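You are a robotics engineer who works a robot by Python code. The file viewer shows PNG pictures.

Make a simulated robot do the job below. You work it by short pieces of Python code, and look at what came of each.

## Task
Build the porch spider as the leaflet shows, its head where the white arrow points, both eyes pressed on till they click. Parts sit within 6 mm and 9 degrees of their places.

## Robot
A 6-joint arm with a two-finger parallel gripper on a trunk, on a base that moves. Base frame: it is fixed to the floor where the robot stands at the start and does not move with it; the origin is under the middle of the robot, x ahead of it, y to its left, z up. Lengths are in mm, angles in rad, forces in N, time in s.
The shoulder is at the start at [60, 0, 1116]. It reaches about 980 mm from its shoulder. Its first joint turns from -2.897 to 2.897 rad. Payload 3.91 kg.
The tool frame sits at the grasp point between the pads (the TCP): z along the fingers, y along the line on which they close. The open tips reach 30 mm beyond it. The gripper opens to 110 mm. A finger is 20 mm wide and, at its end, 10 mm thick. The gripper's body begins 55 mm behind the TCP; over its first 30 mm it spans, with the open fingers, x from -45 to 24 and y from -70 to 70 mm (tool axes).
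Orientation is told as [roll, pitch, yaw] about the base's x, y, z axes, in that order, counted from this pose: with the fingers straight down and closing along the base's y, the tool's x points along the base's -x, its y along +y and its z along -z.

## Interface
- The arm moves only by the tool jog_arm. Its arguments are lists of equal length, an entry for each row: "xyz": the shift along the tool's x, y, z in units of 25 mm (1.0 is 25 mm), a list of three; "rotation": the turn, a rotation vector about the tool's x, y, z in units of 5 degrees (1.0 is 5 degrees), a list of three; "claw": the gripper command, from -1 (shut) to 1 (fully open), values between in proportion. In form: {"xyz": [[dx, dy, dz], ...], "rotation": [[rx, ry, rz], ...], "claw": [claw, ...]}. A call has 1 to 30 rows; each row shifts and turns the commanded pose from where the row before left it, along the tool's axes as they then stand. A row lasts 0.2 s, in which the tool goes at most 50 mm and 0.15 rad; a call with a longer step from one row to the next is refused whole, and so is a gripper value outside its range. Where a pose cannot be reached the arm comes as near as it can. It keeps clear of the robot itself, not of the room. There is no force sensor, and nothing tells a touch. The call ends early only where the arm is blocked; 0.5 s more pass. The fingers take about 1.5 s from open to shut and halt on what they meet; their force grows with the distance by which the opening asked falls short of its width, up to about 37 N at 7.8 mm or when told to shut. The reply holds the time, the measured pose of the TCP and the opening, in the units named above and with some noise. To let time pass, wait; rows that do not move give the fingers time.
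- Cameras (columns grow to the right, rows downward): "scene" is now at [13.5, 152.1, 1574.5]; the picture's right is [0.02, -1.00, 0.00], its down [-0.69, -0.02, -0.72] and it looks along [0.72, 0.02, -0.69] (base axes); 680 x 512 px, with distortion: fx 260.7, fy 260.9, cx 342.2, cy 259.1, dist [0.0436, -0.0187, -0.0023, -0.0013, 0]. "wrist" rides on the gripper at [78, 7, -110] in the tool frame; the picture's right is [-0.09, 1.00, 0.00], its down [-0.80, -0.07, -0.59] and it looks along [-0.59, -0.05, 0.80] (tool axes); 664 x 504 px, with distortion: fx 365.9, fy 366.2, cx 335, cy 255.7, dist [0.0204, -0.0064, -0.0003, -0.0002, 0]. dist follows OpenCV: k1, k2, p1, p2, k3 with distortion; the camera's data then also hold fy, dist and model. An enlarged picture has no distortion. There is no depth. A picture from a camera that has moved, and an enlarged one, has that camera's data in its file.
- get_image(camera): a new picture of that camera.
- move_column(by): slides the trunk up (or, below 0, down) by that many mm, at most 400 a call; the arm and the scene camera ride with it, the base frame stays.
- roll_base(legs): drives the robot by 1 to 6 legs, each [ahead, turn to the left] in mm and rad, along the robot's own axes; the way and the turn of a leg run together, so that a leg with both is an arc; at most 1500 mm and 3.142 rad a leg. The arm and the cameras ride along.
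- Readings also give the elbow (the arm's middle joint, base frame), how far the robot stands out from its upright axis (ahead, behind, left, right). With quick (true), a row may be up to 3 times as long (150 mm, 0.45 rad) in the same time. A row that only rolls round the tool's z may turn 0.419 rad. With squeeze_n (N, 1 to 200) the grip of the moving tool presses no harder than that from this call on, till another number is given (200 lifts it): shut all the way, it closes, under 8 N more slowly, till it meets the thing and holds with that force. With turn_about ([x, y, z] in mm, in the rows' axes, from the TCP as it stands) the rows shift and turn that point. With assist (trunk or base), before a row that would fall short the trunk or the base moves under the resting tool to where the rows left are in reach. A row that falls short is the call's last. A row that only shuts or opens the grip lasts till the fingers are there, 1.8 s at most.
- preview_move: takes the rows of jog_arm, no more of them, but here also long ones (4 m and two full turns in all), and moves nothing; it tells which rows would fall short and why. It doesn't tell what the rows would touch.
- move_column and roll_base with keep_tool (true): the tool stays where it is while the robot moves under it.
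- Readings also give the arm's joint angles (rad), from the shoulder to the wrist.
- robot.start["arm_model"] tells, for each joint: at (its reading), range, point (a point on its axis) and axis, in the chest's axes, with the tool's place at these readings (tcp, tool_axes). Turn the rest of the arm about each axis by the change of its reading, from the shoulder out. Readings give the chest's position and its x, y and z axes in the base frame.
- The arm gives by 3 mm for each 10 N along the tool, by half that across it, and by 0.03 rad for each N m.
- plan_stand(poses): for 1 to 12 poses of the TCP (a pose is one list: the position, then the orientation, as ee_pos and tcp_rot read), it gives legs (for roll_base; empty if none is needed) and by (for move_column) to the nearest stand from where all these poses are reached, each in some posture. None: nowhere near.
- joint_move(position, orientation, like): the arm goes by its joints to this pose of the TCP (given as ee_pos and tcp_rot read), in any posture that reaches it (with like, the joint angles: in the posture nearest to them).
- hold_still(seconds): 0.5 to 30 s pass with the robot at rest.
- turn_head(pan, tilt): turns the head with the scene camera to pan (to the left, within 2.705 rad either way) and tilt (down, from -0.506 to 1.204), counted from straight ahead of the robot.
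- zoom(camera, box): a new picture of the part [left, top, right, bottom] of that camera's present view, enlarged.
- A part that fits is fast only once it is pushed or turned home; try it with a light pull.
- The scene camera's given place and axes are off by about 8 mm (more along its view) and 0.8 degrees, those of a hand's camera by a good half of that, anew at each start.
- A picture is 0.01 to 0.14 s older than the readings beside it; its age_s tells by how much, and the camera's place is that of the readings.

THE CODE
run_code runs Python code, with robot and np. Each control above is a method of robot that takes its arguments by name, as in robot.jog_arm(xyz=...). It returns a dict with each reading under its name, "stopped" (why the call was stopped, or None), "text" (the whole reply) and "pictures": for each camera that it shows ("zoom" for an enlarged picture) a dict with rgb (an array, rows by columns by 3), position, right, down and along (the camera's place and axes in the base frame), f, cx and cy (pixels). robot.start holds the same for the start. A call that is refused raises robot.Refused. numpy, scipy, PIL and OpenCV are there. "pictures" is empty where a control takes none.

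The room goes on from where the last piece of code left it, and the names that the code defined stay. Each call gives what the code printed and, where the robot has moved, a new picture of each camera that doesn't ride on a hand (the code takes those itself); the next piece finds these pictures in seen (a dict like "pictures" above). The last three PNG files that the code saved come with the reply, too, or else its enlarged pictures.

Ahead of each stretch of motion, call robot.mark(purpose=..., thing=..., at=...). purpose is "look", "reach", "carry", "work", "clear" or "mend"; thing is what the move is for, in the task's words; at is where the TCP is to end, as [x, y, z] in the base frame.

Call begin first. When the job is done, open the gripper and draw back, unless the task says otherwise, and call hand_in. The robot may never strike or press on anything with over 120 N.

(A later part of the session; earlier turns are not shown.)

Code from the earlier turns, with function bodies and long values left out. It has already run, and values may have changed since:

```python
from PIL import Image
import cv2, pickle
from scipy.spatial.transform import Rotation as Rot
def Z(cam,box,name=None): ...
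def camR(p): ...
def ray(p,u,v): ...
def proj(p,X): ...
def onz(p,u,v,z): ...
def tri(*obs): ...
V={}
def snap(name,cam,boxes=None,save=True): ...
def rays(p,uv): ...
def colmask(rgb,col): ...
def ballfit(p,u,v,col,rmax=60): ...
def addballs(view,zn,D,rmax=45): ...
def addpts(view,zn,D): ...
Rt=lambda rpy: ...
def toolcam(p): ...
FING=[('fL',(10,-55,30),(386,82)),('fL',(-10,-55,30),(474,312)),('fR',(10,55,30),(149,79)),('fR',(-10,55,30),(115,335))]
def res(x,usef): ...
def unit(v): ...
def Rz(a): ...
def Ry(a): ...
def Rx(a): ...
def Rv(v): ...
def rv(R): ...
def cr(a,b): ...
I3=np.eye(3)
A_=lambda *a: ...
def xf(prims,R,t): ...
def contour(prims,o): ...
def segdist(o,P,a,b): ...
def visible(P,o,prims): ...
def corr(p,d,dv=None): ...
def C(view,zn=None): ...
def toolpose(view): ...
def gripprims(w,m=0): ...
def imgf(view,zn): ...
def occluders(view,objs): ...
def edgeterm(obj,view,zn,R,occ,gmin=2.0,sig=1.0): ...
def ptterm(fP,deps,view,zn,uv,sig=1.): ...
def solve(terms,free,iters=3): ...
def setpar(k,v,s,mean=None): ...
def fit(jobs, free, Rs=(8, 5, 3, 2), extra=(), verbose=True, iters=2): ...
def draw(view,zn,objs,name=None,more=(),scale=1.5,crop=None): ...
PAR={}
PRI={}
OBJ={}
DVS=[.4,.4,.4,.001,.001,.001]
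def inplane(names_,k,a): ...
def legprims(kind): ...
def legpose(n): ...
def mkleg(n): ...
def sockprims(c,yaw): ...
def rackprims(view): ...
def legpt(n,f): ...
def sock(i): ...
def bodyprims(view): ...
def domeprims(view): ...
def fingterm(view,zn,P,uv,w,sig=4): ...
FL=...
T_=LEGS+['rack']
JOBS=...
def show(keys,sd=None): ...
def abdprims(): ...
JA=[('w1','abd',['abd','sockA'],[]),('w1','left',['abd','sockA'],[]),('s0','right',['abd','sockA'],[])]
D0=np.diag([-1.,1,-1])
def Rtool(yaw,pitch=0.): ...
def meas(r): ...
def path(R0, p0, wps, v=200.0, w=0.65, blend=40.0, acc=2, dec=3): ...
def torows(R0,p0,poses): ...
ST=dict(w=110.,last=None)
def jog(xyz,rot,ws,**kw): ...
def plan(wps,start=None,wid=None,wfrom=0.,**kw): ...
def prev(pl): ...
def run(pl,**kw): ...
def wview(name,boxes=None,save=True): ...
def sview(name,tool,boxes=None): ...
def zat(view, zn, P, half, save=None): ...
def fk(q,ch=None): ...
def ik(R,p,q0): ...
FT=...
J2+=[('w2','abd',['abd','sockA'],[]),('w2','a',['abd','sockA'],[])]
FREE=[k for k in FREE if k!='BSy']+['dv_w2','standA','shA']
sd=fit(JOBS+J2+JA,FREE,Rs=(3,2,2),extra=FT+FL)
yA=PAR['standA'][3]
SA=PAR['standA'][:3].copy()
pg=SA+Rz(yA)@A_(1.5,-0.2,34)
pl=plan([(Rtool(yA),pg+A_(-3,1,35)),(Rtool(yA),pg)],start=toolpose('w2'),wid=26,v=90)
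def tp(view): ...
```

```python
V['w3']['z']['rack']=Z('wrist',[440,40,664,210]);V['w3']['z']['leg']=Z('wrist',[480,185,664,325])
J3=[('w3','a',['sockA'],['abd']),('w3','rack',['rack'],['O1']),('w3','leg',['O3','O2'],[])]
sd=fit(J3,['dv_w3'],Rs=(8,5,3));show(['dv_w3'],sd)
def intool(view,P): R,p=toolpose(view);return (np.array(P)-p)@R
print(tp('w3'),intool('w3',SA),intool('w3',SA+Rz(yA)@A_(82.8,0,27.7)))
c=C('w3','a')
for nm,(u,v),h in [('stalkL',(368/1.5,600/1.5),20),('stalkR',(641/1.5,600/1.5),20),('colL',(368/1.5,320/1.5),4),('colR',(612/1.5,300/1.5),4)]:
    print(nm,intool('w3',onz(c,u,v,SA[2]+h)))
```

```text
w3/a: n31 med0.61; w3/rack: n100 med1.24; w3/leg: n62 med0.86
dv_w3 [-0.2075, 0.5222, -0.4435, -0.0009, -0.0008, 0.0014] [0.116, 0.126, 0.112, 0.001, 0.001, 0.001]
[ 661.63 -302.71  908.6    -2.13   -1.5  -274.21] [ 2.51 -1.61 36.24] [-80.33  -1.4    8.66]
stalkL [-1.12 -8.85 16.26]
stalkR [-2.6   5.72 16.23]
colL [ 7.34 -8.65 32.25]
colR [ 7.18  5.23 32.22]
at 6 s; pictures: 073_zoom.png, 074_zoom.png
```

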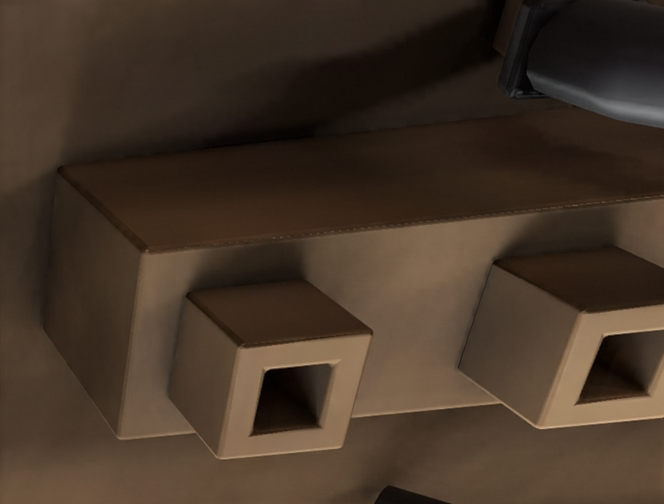

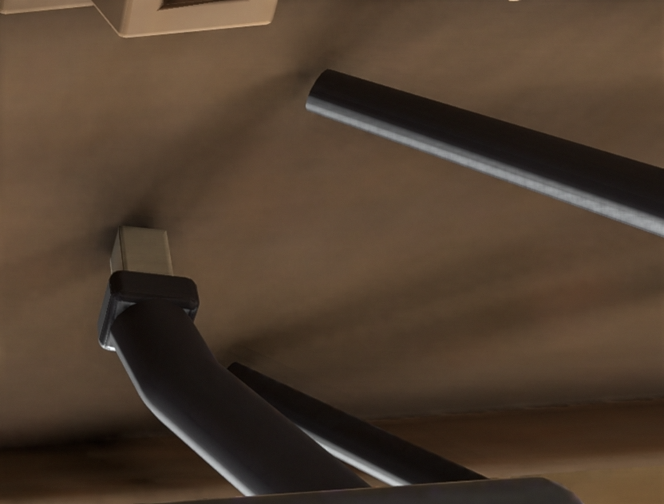

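```python
LOG=[]
def rel(rows,ws,rots=None,**kw):
    n=len(rows);ws=list(np.broadcast_to(ws,(n,)))
    return jog([(np.array(d,float)/25).tolist() for d in rows],[(np.degrees(a)/5).tolist() for a in (rots if rots is not None else np.zeros((n,3)))],ws,**kw)
r=rel([[0,-1.6,2.5],[0,0,0],[0,0,0],[0,0,0]],[22,20,0,0])
wview('w4');zat('w4','a',SA+A_(0,0,2),22)
V['w4']['z']['rack']=Z('wrist',[440,40,664,210]);V['w4']['z']['leg']=Z('wrist',[480,185,664,325])
J4=[('w4','a',['sockA'],['abd']),('w4','rack',['rack'],['O1']),('w4','leg',['O3','O2'],[])]
sd=fit(J4,['dv_w4'],Rs=(10,5,3));show(['dv_w4'],sd)
print(tp('w4'),intool('w4',SA))
_=draw('w4','a',['abd','sockA'],'d1.png')
```

```text
t 7.3 pos [659.9, -304.0, 906.2] rot [-0.001, 0.001, -0.274] w 14.0 q [1.035, 0.728, 0.0, 1.789, -0.003, 0.625, -0.417] chest z 1113.7
w4/a: n19 med0.90; w4/rack: n91 med1.01; w4/leg: n60 med0.94
dv_w4 [-0.2822, -0.4367, 0.7117, 0.0003, -0.0014, 0.0005] [0.123, 0.127, 0.125, 0.001, 0.001, 0.001]
[ 661.18 -304.36  906.24   -1.7    -0.84 -273.86] [ 2.5   0.09 33.88]
at 7 s; pictures: scene, w4.png, d1.png
```

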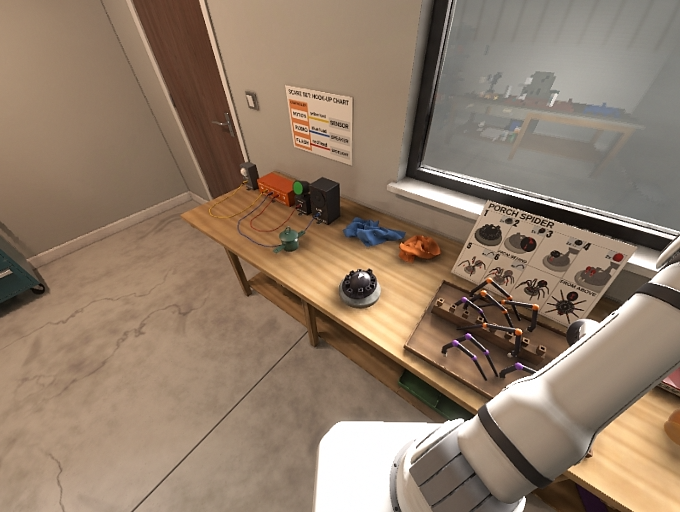

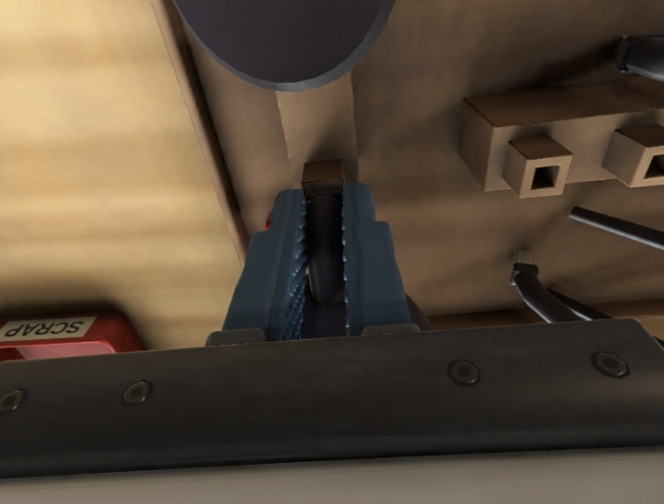

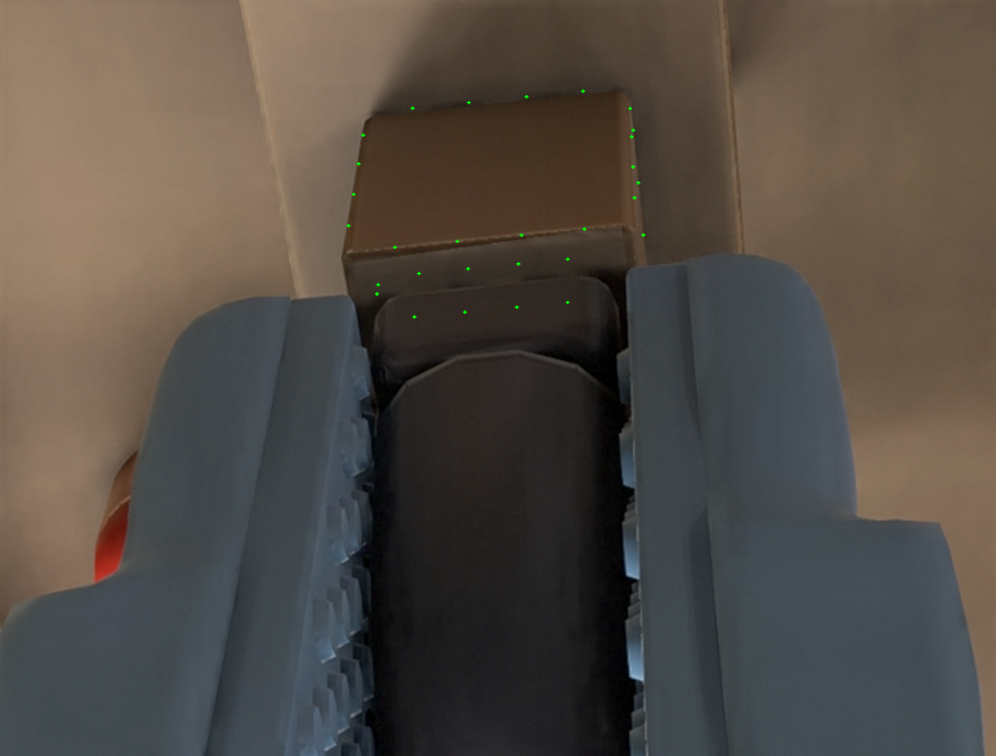

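```python
Rg,pgm=toolpose('w4')
S5,y5=sock(5);y5-=2*np.pi
hold=intool('w4',SA)
Rp=Rtool(y5-0.003,-0.035)
ph=S5+A_(0,0,17+22)-Rp@hold
robot.mark(purpose='carry',thing='abdomen of the spider',at=(S5-Rp@hold).tolist())
pl=plan([(Rg,pgm+A_(0,0,24)),(Rg,pgm+A_(0,0,118)),(Rp,A_(ph[0],ph[1],pgm[2]+112)),(Rp,ph)],start=(Rg,pgm),v=[45,160,235,130],blend=[3,45,55])
print(len(pl['xyz']),np.array([p for R,p in pl['poses']])[[0,1,2,3,4,5,6,7,8,9,10,-8,-6,-4,-2,-1]])
_=prev(pl)
```

```text
26 [[ 661.18 -304.36  909.13]
 [ 661.18 -304.36  914.91]
 [ 661.18 -304.36  923.58]
 [ 661.18 -304.36  932.84]
 [ 661.18 -304.36  963.67]
 [ 661.55 -302.86  994.38]
 [ 665.75 -285.92 1018.56]
 [ 674.63 -250.11 1023.73]
 [ 685.52 -206.17 1023.32]
 [ 696.42 -162.23 1022.9 ]
 [ 707.31 -118.28 1022.49]
 [ 794.45  233.26 1019.18]
 [ 812.98  308.   1014.05]
 [ 818.92  331.94  974.86]
 [ 818.92  331.94  943.55]
 [ 818.92  331.94  937.29]]
26 rows: every row is in reach
at 7 s; pictures: scene
```

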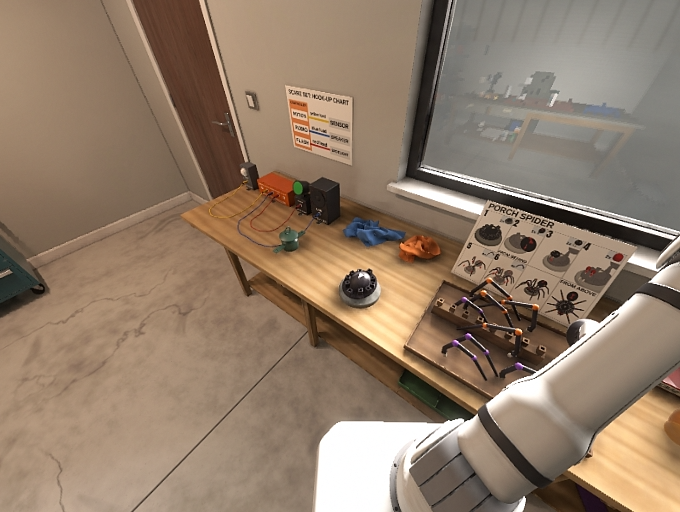

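```python
r=run(pl);print(ph)
wview('w5');print(tp('w5'))
R,p=toolpose('w5')
zat('w5','a',[S5,p+R@hold],14,'a.png')
sview('s5','w5');zat('s5','a',[S5,p+R@hold],40,'b.png')
```

```text
t 12.9 pos [816.8, 331.6, 936.0] rot [-0.005, -0.032, -0.311] w 14.0 q [-0.134, 0.859, 0.0, 1.403, -0.035, 0.859, 0.808] chest z 1113.7
[818.92 331.94 937.29]
[ 816.78  331.86  936.81   -1.68  -33.61 -309.21]
at 13 s; pictures: scene, w5.png, a.png, b.png
```

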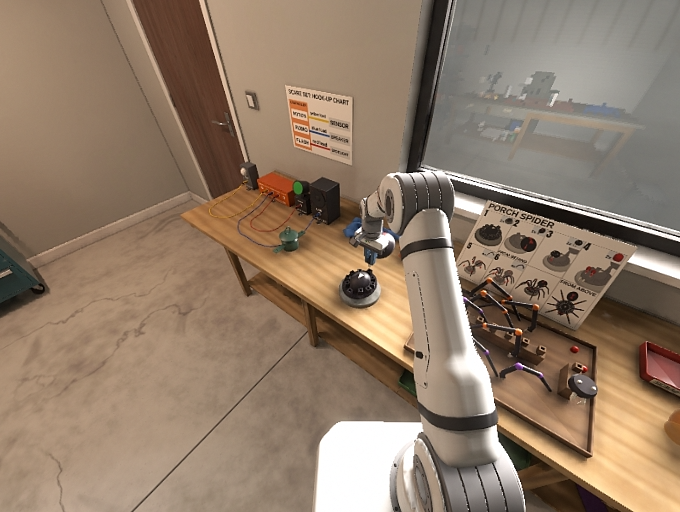

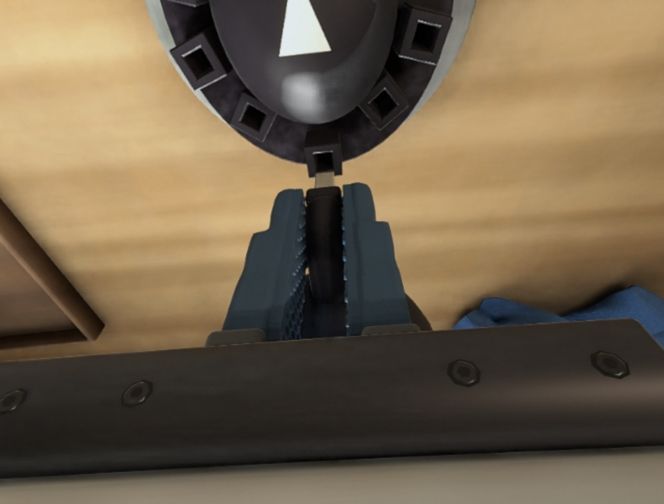

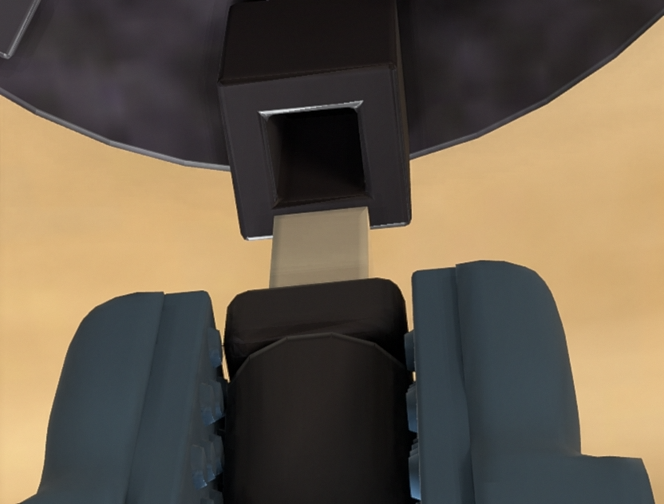

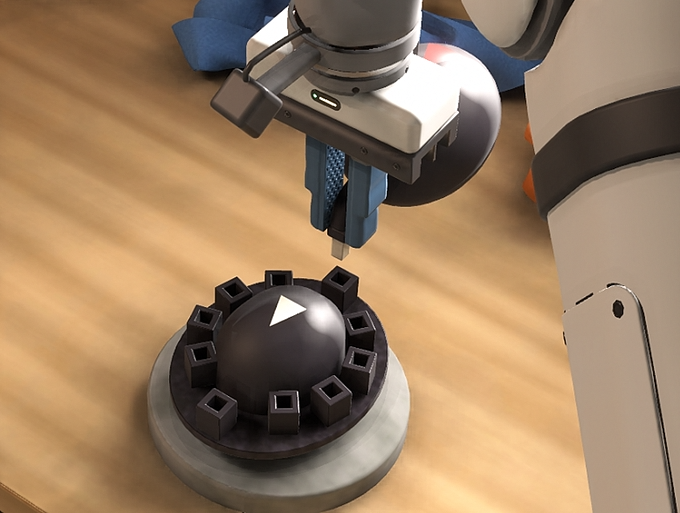

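```python
V['s5']['z']['stand']=Z('scene',[535,335,615,410],'stand.png')
V['w5']['z']['bl']=Z('wrist',[155,0,355,152]);V['w5']['z']['br']=Z('wrist',[290,0,490,152])
zat('s5','peg',[S5,p+R@hold],5)
V['s5']['z']['body']=Z('scene',[318,250,402,313])
def heldpose(k,view):
    R,p=toolpose(view);h=PAR[k];return R@Rv(h[3:])@D0,p+R@h[:3]
def mkheld(k,fp,deps): OBJ[k]=([k]+deps,lambda view:xf(fp(),*heldpose(k,view)),'held')
setpar('hA',[hold[0]-.45,hold[1],hold[2]-.3,0,.045,0],[1,.5,.7,.03,.03,.03])
mkheld('hA',abdprims,['shA','LS'])
PRI['dv_w5']=(np.zeros(6),A_(3,3,3,.005,.005,.005))
J5=[('w5','bl',['body'],['dome','hA']),('w5','br',['body'],['dome','hA']),('w5','a',['body'],['dome','hA'])]
sd=fit(J5[:2],['dv_w5'],Rs=(14,8,5,3));show(['dv_w5'])
DVS=[.5,.5,.5,.001,.001,.001]
for k in PAR:
    if k[:3]=='dv_': PRI[k]=(np.zeros(6),np.array(DVS))
JS5=[('s5','body',['body'],['dome','hA'])]
FREE+=['dv_w3','dv_w4','dv_w5','dv_s5']
sd=fit(JOBS+J2+JA+J3+J4+J5+JS5,FREE,Rs=(4,3,2),extra=FT+FL);show(['scene','wrist','FG','standA','body','BS','SS']+[k for k in FREE if k[:2]=='dv'],sd)
draw('w5','a',['hA','body'],'d1.png');_=draw('s5','peg',['hA','body'],'d2.png',more=['dome'],scale=2,crop=[170,60,510,400])
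```

```text
w5/bl: n110 med0.82; w5/br: n101 med0.64
dv_w5 [1.8013, -0.6957, 0.7179, -0.0041, 0.001, -0.0014] 
pt/finger: n14 med0.34; pt/s0/under: n4 med0.08; pt/w0/under: n4 med0.05; w1/near: n370 med0.41; w1/far: n807 med0.42; w1/rack: n543 med0.47; w1/mid: n498 med0.39; s0/near: n1157 med0.28; s0/far: n1351 med0.32; s1/far: n1166 med0.31; s1/near: n499 med0.32; w0/a: n159 med0.43; w0/b: n181 med0.34; s0/body: n476 med0.24; s1/body: n483 med0.26; w2/rack: n238 med0.66; w2/leg: n141 med0.56; w2/abd: n85 med0.73; w2/a: n58 med0.45; w1/abd: n99 med0.39; w1/left: n70 med0.46; s0/right: n143 med0.42; w3/a: n29 med0.37; w3/rack: n96 med0.81; w3/leg: n60 med0.50; w4/a: n19 med0.45; w4/rack: n89 med0.75; w4/leg: n57 med0.78; w5/bl: n112 med0.70; w5/br: n111 med0.80; w5/a: n48 med0.97; s5/body: n485 med0.31
scene [-6.4688, -0.3674, -17.3671, -0.0009, -0.0091, 0.0121] [0.877, 1.09, 1.138, 0.001, 0.001, 0.001]
wrist [4.9762, -2.7587, 13.4462, -0.0098, -0.0043, 0.0119] [0.145, 0.661, 0.99, 0.001, 0.001, 0.001]
FG [-0.084, 0.929, 0.139] [0.089, 0.157, 1.091]
standA [658.453, -303.279, 873.148, -0.27] [0.391, 0.303, 1.226, 0.003]
body [756.965, 350.054, 865.492, 2.832] [0.545, 0.445, 1.247, 0.001]
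BS [61.987, 62.08, 48.032, 0.666, 1.275, 1.888, 2.497] [0.138, 0.098, 0.059, 0.002, 0.002, 0.001, 0.001]
SS [8.286, 4.438, 19.867] [0.014, 0.017, 0.077]
dv_s0 [-0.1634, 0.1118, 0.1602, 0.0, 0.0, 0.0002] [0.416, 0.425, 0.379, 0.001, 0.001, 0.001]
dv_s1 [0.1684, -0.1695, -0.2528, -0.0001, -0.0, -0.0001] [0.41, 0.423, 0.375, 0.001, 0.001, 0.001]
dv_w0 [-0.229, 0.1923, 0.0748, -0.0005, -0.0006, 0.0003] [0.407, 0.401, 0.435, 0.001, 0.001, 0.001]
dv_w1 [-0.4829, -0.1765, -0.1162, 0.0, 0.0005, -0.0006] [0.311, 0.295, 0.287, 0.001, 0.001, 0.001]
dv_w2 [0.6826, -0.3895, -0.0243, 0.0007, 0.0006, 0.0004] [0.28, 0.281, 0.275, 0.001, 0.001, 0.001]
dv_w3 [-0.0899, 0.6349, -0.6495, -0.0004, -0.0002, 0.0009] [0.271, 0.263, 0.282, 0.001, 0.001, 0.001]
dv_w4 [-0.126, -0.4988, 0.5761, 0.0004, -0.0008, 0.0003] [0.273, 0.264, 0.285, 0.001, 0.001, 0.001]
dv_w5 [0.1715, -0.0993, -0.0141, -0.0002, 0.0003, -0.0007] [0.445, 0.391, 0.455, 0.001, 0.001, 0.001]
dv_s5 [-0.0698, 0.054, 0.0491, 0.0001, -0.0001, 0.0001] [0.458, 0.458, 0.469, 0.001, 0.001, 0.001]
at 13 s; pictures: stand.png, d1.png, d2.png
```

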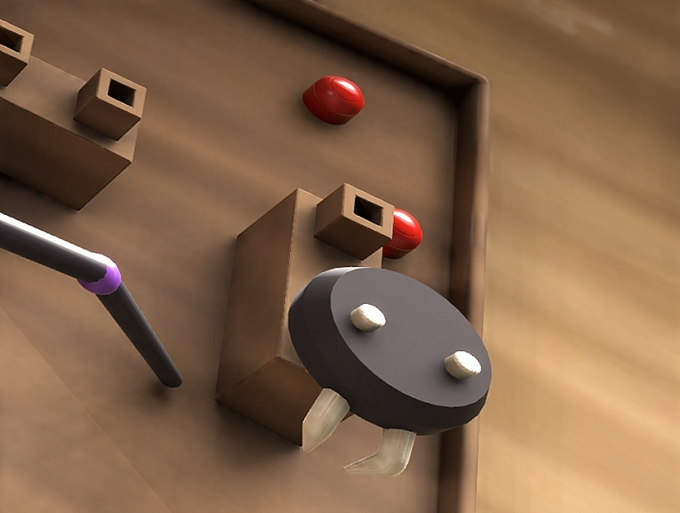

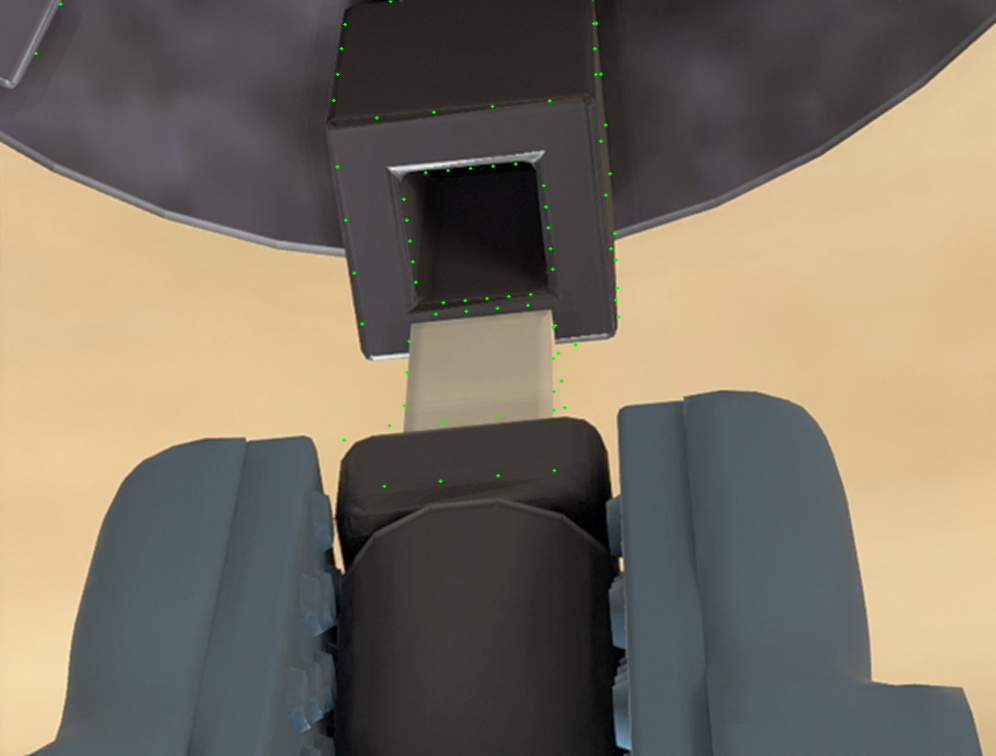

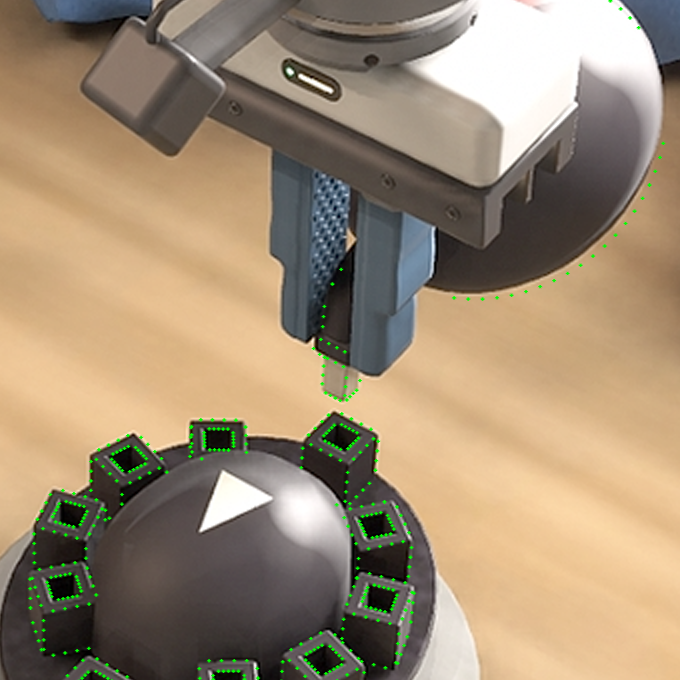

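```python
def pegprims():
    L=PAR['LS'];return [('box',A_(0,0,-L[1]/2),I3,A_(L[0],L[0],L[1]/2)),('obox',A_(0,0,L[3]/2),I3,A_(L[2],L[2],L[3]/2))]
mkheld('hA',pegprims,['LS'])
PAR['hA'][0]-=.4
sd=fit([('w5','a',['hA'],[]),('s5','peg',['hA'],[])],['hA'],Rs=(6,4,3,2));show(['hA','LS'],sd)
def pegerr(k,view,i,L=None):
    S,y=sock(i);Ro,t=heldpose(k,view);Rs=Rz(y);L=L or PAR['LS'][1]
    return Rs.T@(t+Ro@A_(0,0,-L)-S),np.degrees(rv(Rs.T@Ro))
print(pegerr('hA','w5',5))
a_=draw('w5','a',['hA','body'],scale=2,crop=[200,50,450,350]);b_=draw('s5','peg',['hA','body'],more=['dome'],scale=6,crop=[300,210,383,310])
Image.fromarray(np.hstack([a_,b_])).save('d1.png')
```

```text
w5/a: n12 med0.21; s5/peg: n16 med0.51
hA [1.78, 0.062, 33.436, -0.004, 0.041, -0.011] [0.411, 0.176, 0.506, 0.013, 0.026, 0.019]
LS [4.053, 17.078, 6.56, 6.14, 17.327, 6.3, 6.047, 5.289, 4.836, 5.405, 3.719, 8.829, 7.334] 
(array([-0.39,  1.16, 20.72]), array([0.11, 0.4 , 0.69]))
at 13 s; pictures: d1.png
```

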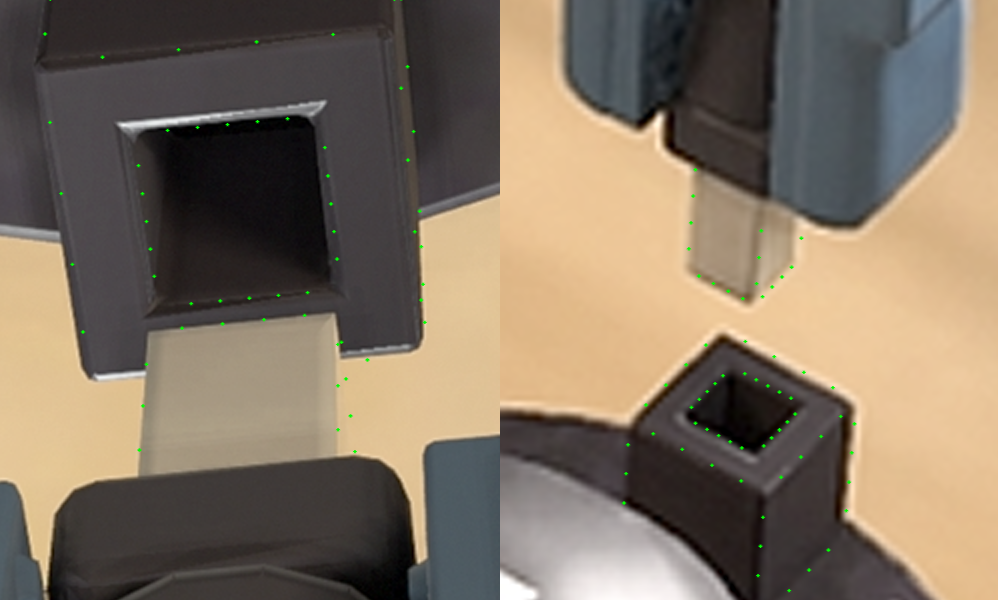

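```python
def wmove(view,dws,ws,**kw):
    R,p=toolpose(view);return rel([R.T@np.array(d,float) for d in dws],ws,**kw)
e,_=pegerr('hA','w5',5);Rs=Rz(sock(5)[1]);d=Rs@(A_(0,0,2.5)-e)
r=wmove('w5',[d*[.6,.6,.35],d*[.4,.4,.45],d*[0,0,.2]],0)
def lookins(n,k,i,scene=True,more=('dome',),Rs=(8,5,3,2),refit=True):
    w='w'+n;s='s'+n
    wview(w,save=False);S,_=sock(i);t=heldpose(k,w)[1]
    zat(w,'a',[S,t],14);zat(w,'b',[sock(j)[0] for j in((i-1)%10,i,(i+1)%10)]+[PAR['body'][:3]],22)
    jobs=[(w,'a',['body'],[k,*more]),(w,'b',['body'],[k,*more])]
    fit(jobs,['dv_'+w],Rs=Rs)
    if scene:
        sview(s,w);zat(s,'peg',[S,t],5);fit([(s,'peg',['body'],[k,*more])],['dv_'+s],Rs=(3,2))
    if refit: fit([(w,'a',[k],['body'])]+([(s,'peg',[k],['body',*more])] if scene else []),[k],Rs=(3,2))
    print('tool',tp(w),k,PAR[k],'\npeg err',*pegerr(k,w,i))
    def cr_(view,zn,h,sc):
        u,v=proj(C(view,zn),S+A_(0,0,4))[0];u=int(np.clip(u,h,664-h));v=int(np.clip(v,h*1.2,504-h*1.2))
        return cv2.resize(draw(view,zn,[k,'body'],more=more,scale=sc,crop=[u-h,v-h*1.2,u+h,v+h*1.2]),(500,600))
    ims=[cr_(w,'a',160,1.5625)]+([cr_(s,'peg',45,5.555)] if scene else [])
    Image.fromarray(np.hstack(ims)).save('d1.png')
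lookins('6','hA',5)
```

```text
t 13.8 pos [815.4, 331.5, 918.8] rot [-0.005, -0.032, -0.311] w 14.0 q [-0.134, 0.887, 0.0, 1.405, -0.035, 0.829, 0.81] chest z 1113.7
w6/a: n23 med0.66; w6/b: n223 med0.53
s6/peg: n472 med0.23
w6/a: n14 med0.20; s6/peg: n16 med0.17
tool [ 817.06  332.08  918.46   -4.98  -32.61 -309.84] hA [ 1.72  0.04 33.52  0.    0.04 -0.  ] 
peg err [-0.16  0.98  2.33] [-0.33  0.58  0.18]
at 14 s; pictures: scene, d1.png
```

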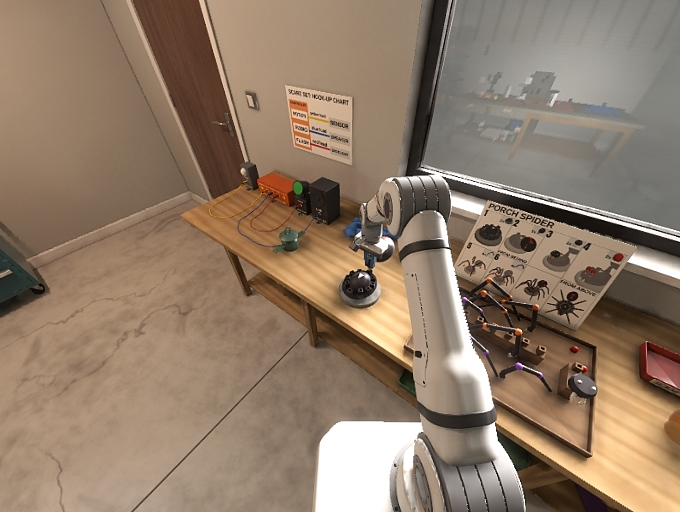

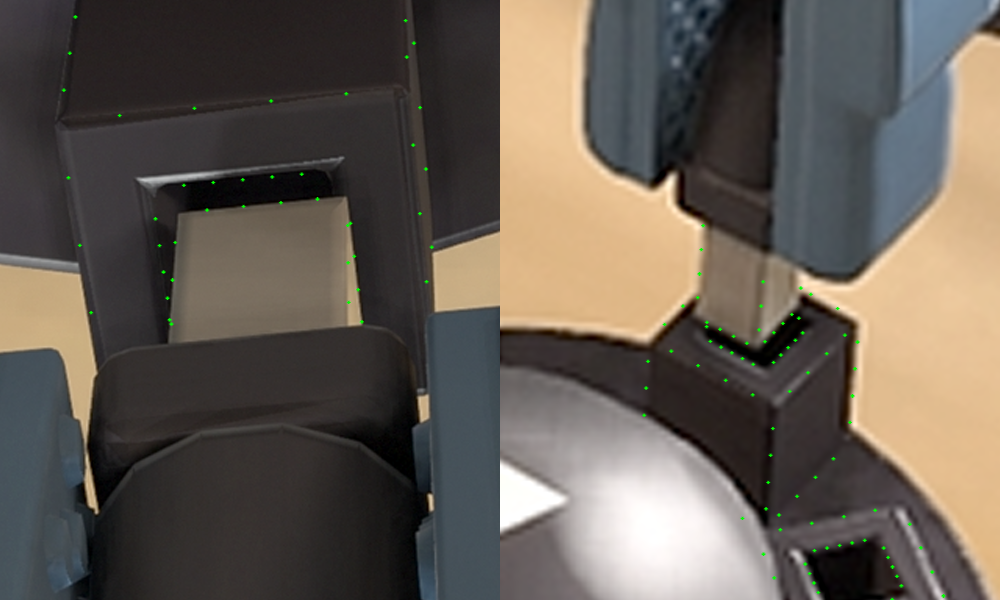

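```python
d=Rs@A_(0.16,-1.1,-1.0)
r=wmove('w6',[d],0)
lookins('7','hA',5)
```

```text
t 14.2 pos [816.2, 329.6, 917.2] rot [-0.005, -0.032, -0.311] w 14.0 q [-0.133, 0.887, 0.0, 1.405, -0.035, 0.829, 0.808] chest z 1113.6
w7/a: n27 med0.36; w7/b: n224 med0.59
s7/peg: n473 med0.23
w7/a: n14 med0.17; s7/peg: n16 med0.18
tool [ 817.34  331.73  918.08   -4.3   -34.68 -308.85] hA [ 1.69  0.04 33.59  0.    0.04 -0.  ] 
peg err [0.34 0.75 1.89] [-0.34  0.48  0.28]
at 14 s; pictures: scene, d1.png
```

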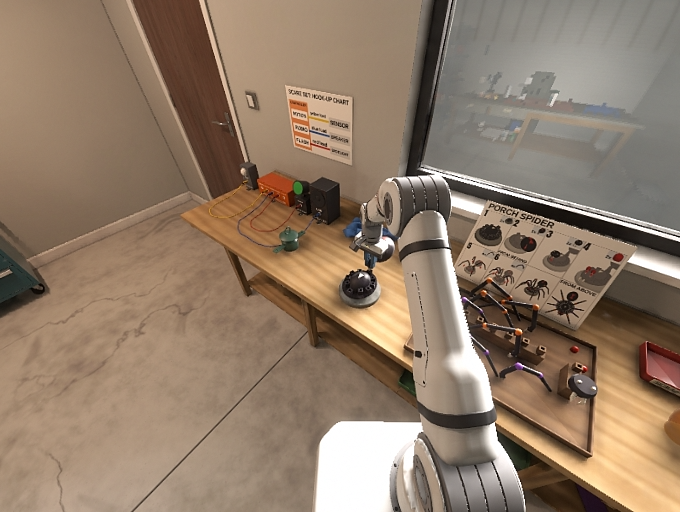

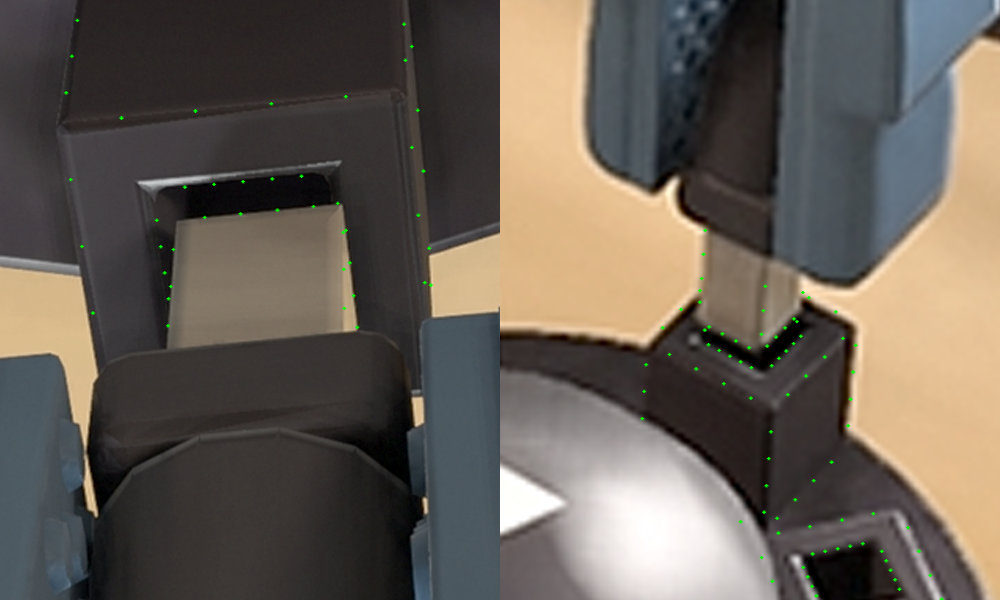

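```python
r=robot.hold_still(seconds=1.0);ST['last']=r;print(r['ee_pos'],r['tcp_rot'],r['joint angles'])
lookins('8','hA',5)
```

```text
[815.1, 331.0, 917.2] [-0.005, -0.032, -0.311] [-0.133, 0.887, 0.0, 1.408, -0.035, 0.826, 0.808]
w8/a: n31 med0.59; w8/b: n223 med0.58
s8/peg: n474 med0.24
w8/a: n14 med0.13; s8/peg: n16 med0.13
tool [ 816.86  331.34  917.81   -3.79  -33.4  -308.6 ] hA [ 1.69  0.03 33.65 -0.    0.04 -0.  ] 
peg err [-0.02  0.27  1.55] [-0.22  0.41  0.29]
at 15 s; pictures: scene, d1.png
```

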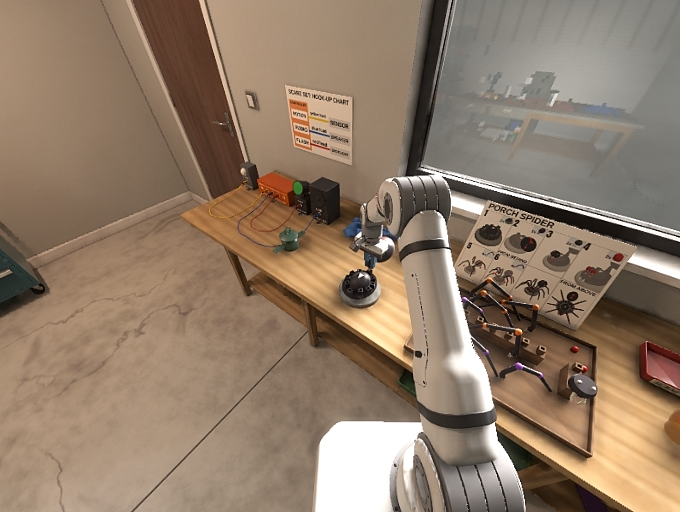

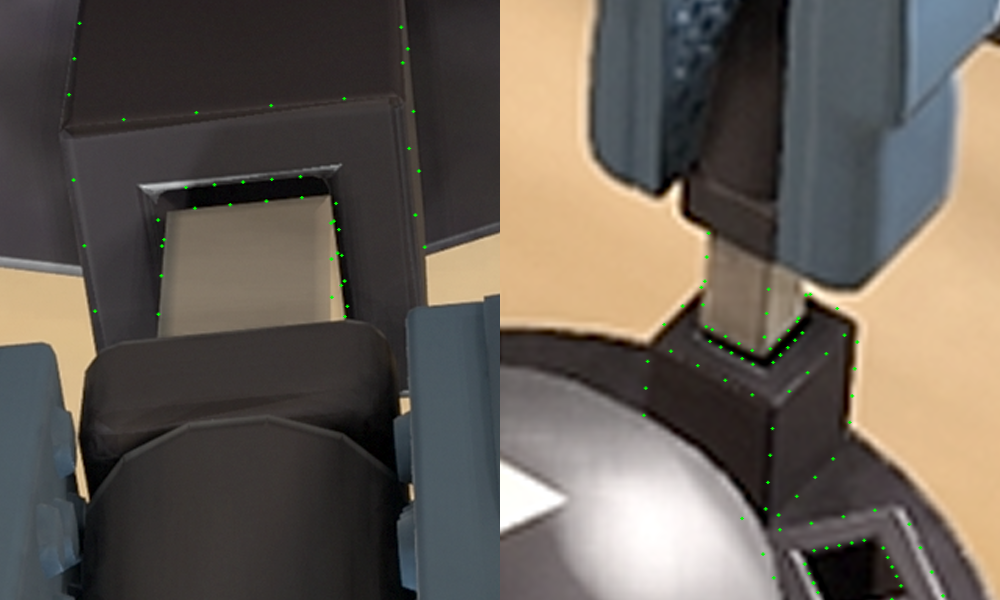

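```python
robot.mark(purpose='carry',thing='abdomen of the spider',at=(toolpose('w8')[1]-A_(0,0,18.6)).tolist())
r=wmove('w8',[Rs@A_(0,-.3,-1.0),A_(0,0,-2.5),A_(0,0,-3),A_(0,0,0),A_(0,0,0)],0)
lookins('9','hA',5,refit=False)
```

```text
t 16.2 pos [815.7, 330.1, 911.3] rot [0.0, -0.029, -0.311] w 14.0 q [-0.131, 0.895, 0.0, 1.408, -0.031, 0.817, 0.803] chest z 1113.6
w9/a: n23 med1.29; w9/b: n217 med0.62
s9/peg: n467 med0.26
tool [ 816.91  330.47  911.     -2.29  -32.72 -310.02] hA [ 1.69  0.03 33.65 -0.    0.04 -0.  ] 
peg err [ 0.25 -0.47 -5.26] [-0.13  0.45  0.21]
at 16 s; pictures: scene, d1.png
```

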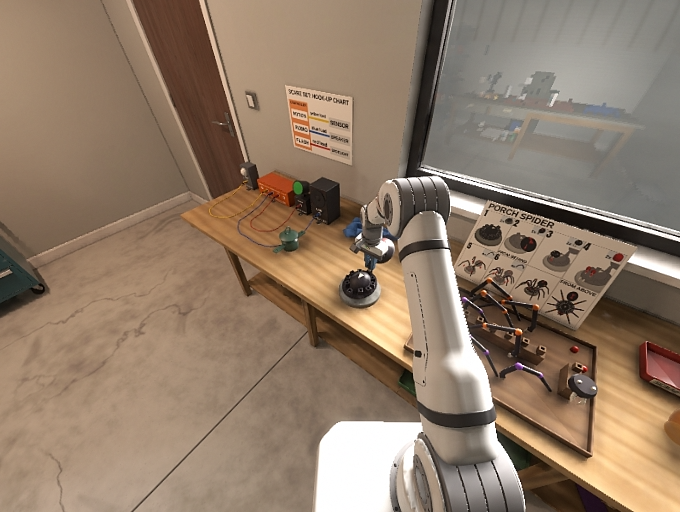

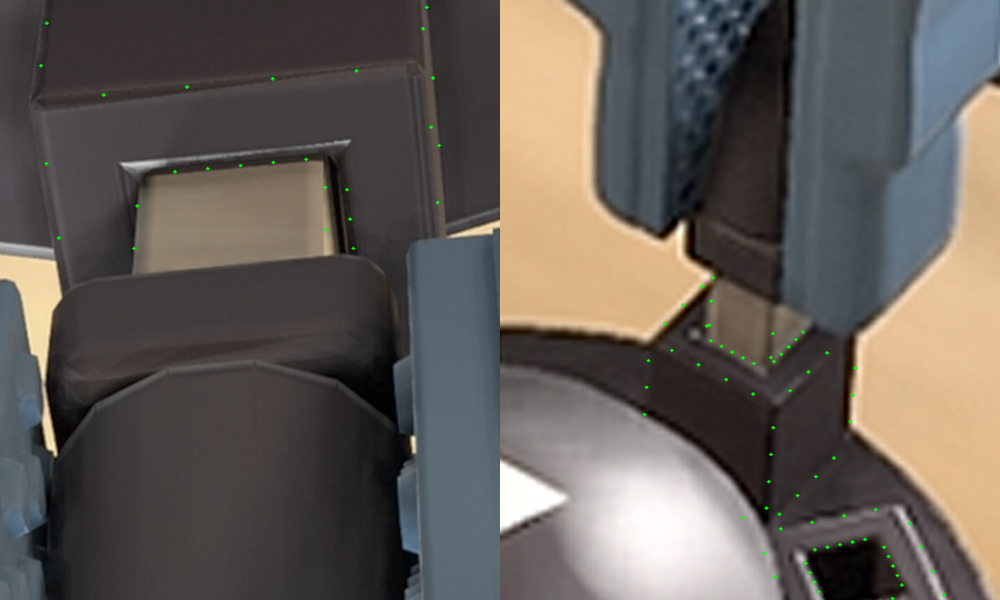

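```python
robot.mark(purpose='work',thing='abdomen of the spider',at=(toolpose('w9')[1]-A_(0,0,11.8)).tolist())
r=wmove('w9',[Rs@A_(-.1,.4,-4),A_(0,0,-5),A_(0,0,-3.8),A_(0,0,-2),A_(0,0,0),A_(0,0,0)],0)
lookins('10','hA',5,refit=False)
```

```text
t 17.5 pos [814.9, 330.2, 899.4] rot [0.0, -0.034, -0.312] w 14.0 q [-0.131, 0.915, 0.0, 1.41, -0.033, 0.796, 0.806] chest z 1113.7
w10/a: n14 med0.94; w10/b: n202 med0.48
s10/peg: n449 med0.22
tool [ 816.68  330.45  900.12    0.13  -35.01 -310.64] hA [ 1.69  0.03 33.65 -0.    0.04 -0.  ] 
peg err [  0.16  -0.43 -16.13] [0.01 0.32 0.18]
at 18 s; pictures: scene, d1.png
```

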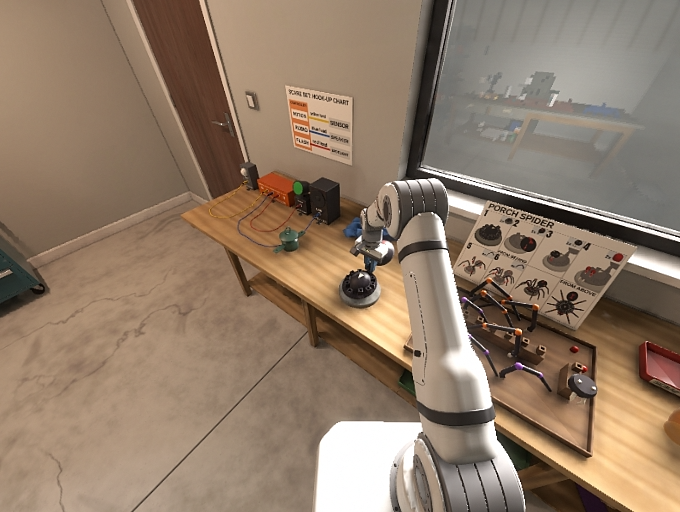

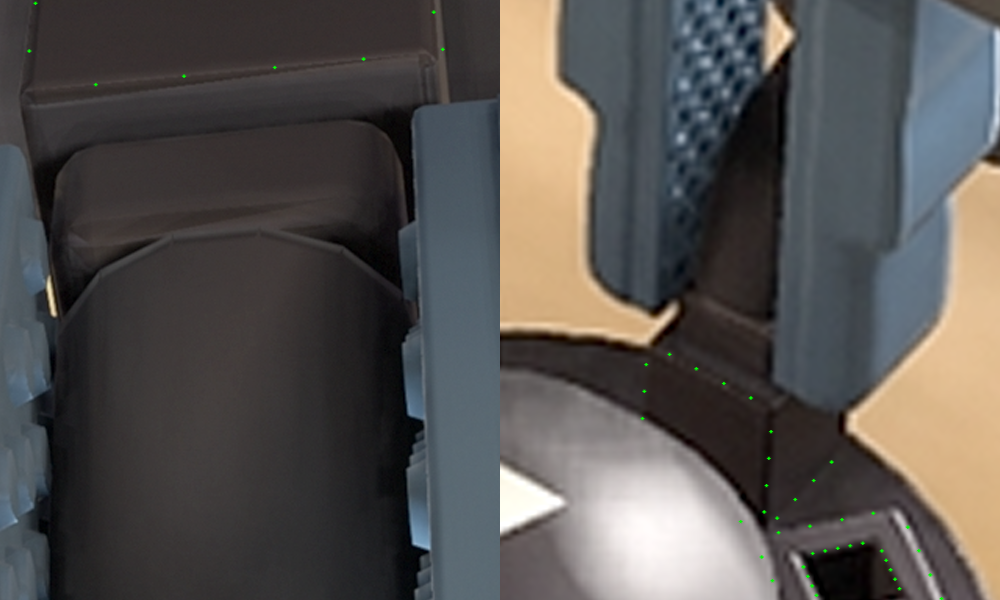

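```python
print(intool('w4',PAR['standA'][:3]),intool('w10',sock(5)[0]))
for v in('w5','w6','w8','w9','w10'): print(v,tp(v)[:3],V[v]['read']['ee_pos'],fk(V[v]['read']['joint angles'],V[v]['read'])[1])
V['w10']['z']['c']=Z('wrist',[280,145,370,213]);
im=V['w10']['z']['c']['rgb'];Image.fromarray((255*(im/255.)**.55).astype(np.uint8)).save('d1.png')
im=V['s10']['z']['peg']['rgb'][170:340,250:430];Image.fromarray((255*(im/255.)**.55).astype(np.uint8)).resize((720,680),Image.BICUBIC).save('d2.png')
```

```text
[ 2.84  0.1  33.16] [ 1.98  0.46 34.58]
w5 [816.8  332.08 936.77] [816.8, 331.6, 936.0] [815.14 330.61 934.7 ]
w6 [817.06 332.08 918.46] [815.4, 331.5, 918.8] [815.11 330.92 916.17]
w8 [816.86 331.34 917.81] [815.1, 331.0, 917.2] [814.84 329.9  915.25]
w9 [816.91 330.47 911.  ] [815.7, 330.1, 911.3] [815.14 329.59 910.2 ]
w10 [816.68 330.45 900.12] [814.9, 330.2, 899.4] [814.09 328.93 897.48]
at 18 s; pictures: d1.png, d2.png
```

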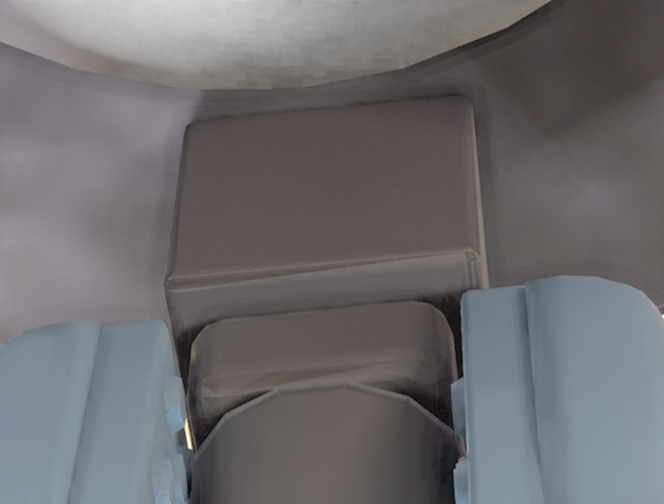

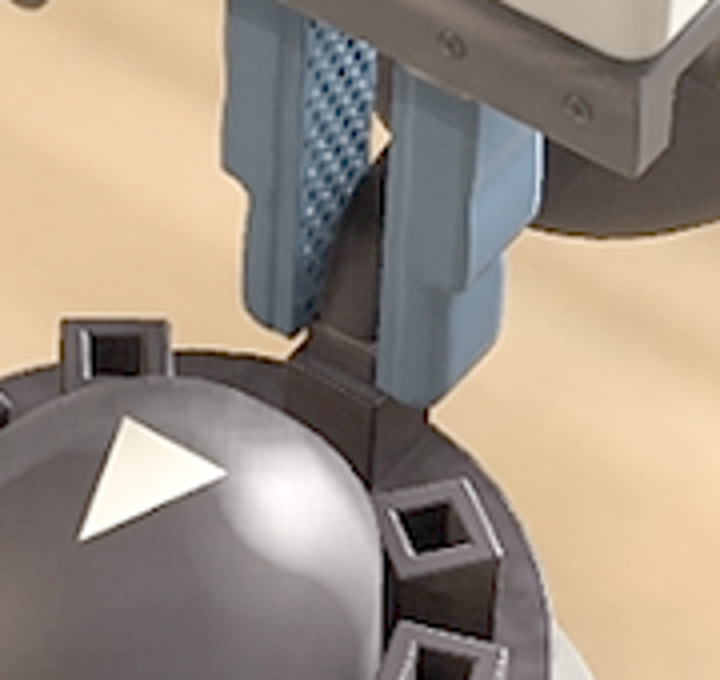

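```python
r=wmove('w10',[A_(0,0,-2),A_(0,0,-1.5),A_(0,0,0),A_(0,0,0)],0)
lookins('11','hA',5,refit=False);print(intool('w11',sock(5)[0]))
V['w11']['z']['c']=Z('wrist',[280,145,370,213]);
im=V['w11']['z']['c']['rgb'];Image.fromarray((255*(im/255.)**.55).astype(np.uint8)).save('d2.png')
```

```text
t 18.4 pos [814.8, 330.3, 899.3] rot [-0.003, -0.038, -0.31] w 14.0 q [-0.133, 0.916, 0.0, 1.408, -0.038, 0.792, 0.812] chest z 1114.8
w11/a: n4 med0.27; w11/b: n104 med0.66
s11/peg: n449 med0.21
tool [ 815.4   330.37  899.67   -0.52  -37.83 -310.64] hA [ 1.69  0.03 33.65 -0.    0.04 -0.  ] 
peg err [ -0.89  -0.93 -16.59] [-0.03  0.16  0.18]
[ 0.87  0.95 34.17]
at 18 s; pictures: scene, d1.png, d2.png
```

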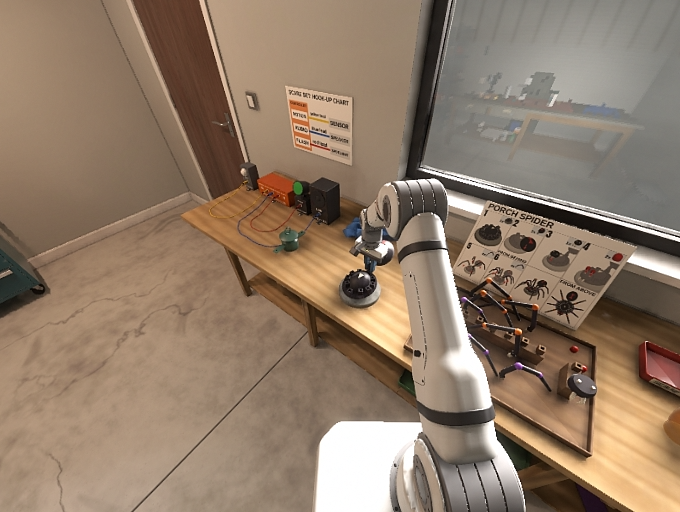

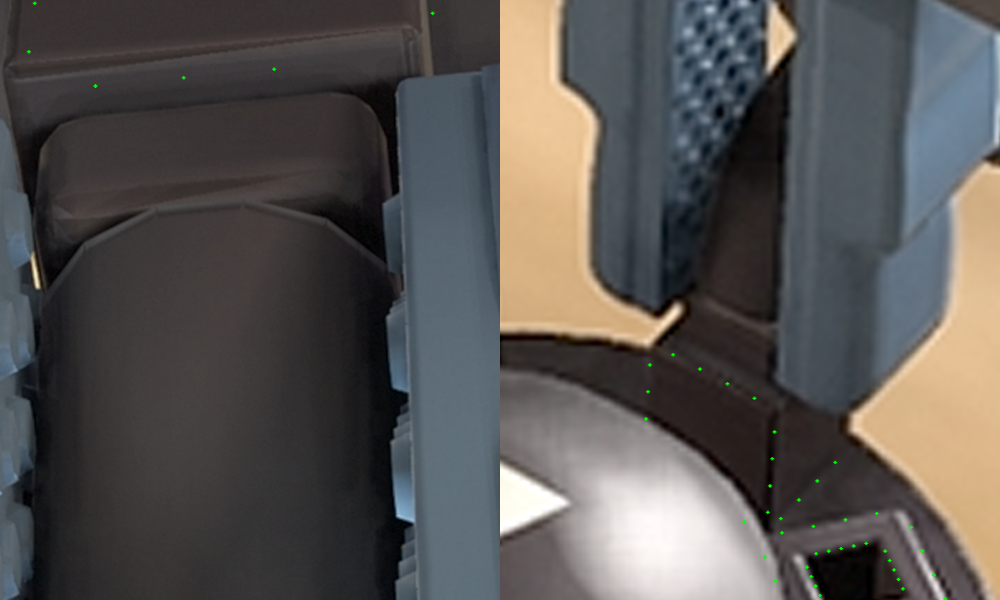

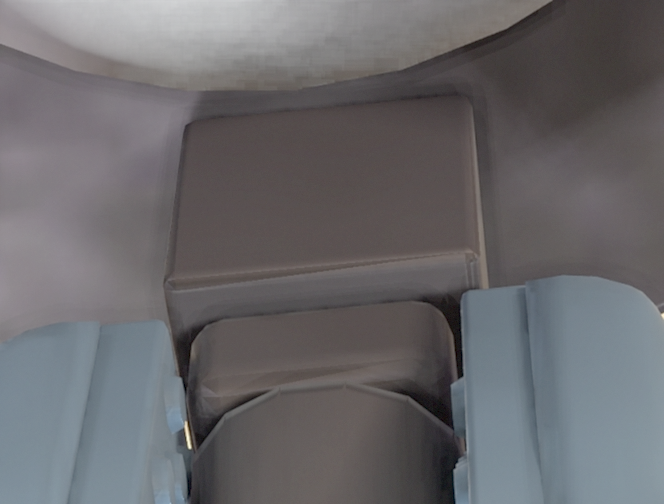

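```python
r=wmove('w10',[A_(0,0,3.5),A_(0,0,3.5),A_(0,0,2.2),A_(0,0,0),A_(0,0,0)],0)
wview('w12',save=False);V['w12']['z']['c']=Z('wrist',[280,145,370,213]);
im=V['w12']['z']['c']['rgb'];Image.fromarray((255*(im/255.)**.55).astype(np.uint8)).save('d2.png')
```

```text
t 19.5 pos [816.2, 330.7, 900.2] rot [-0.007, -0.032, -0.313] w 14.0 q [-0.133, 0.915, 0.0, 1.405, -0.037, 0.806, 0.81] chest z 1115.1
at 20 s; pictures: scene, d2.png
```

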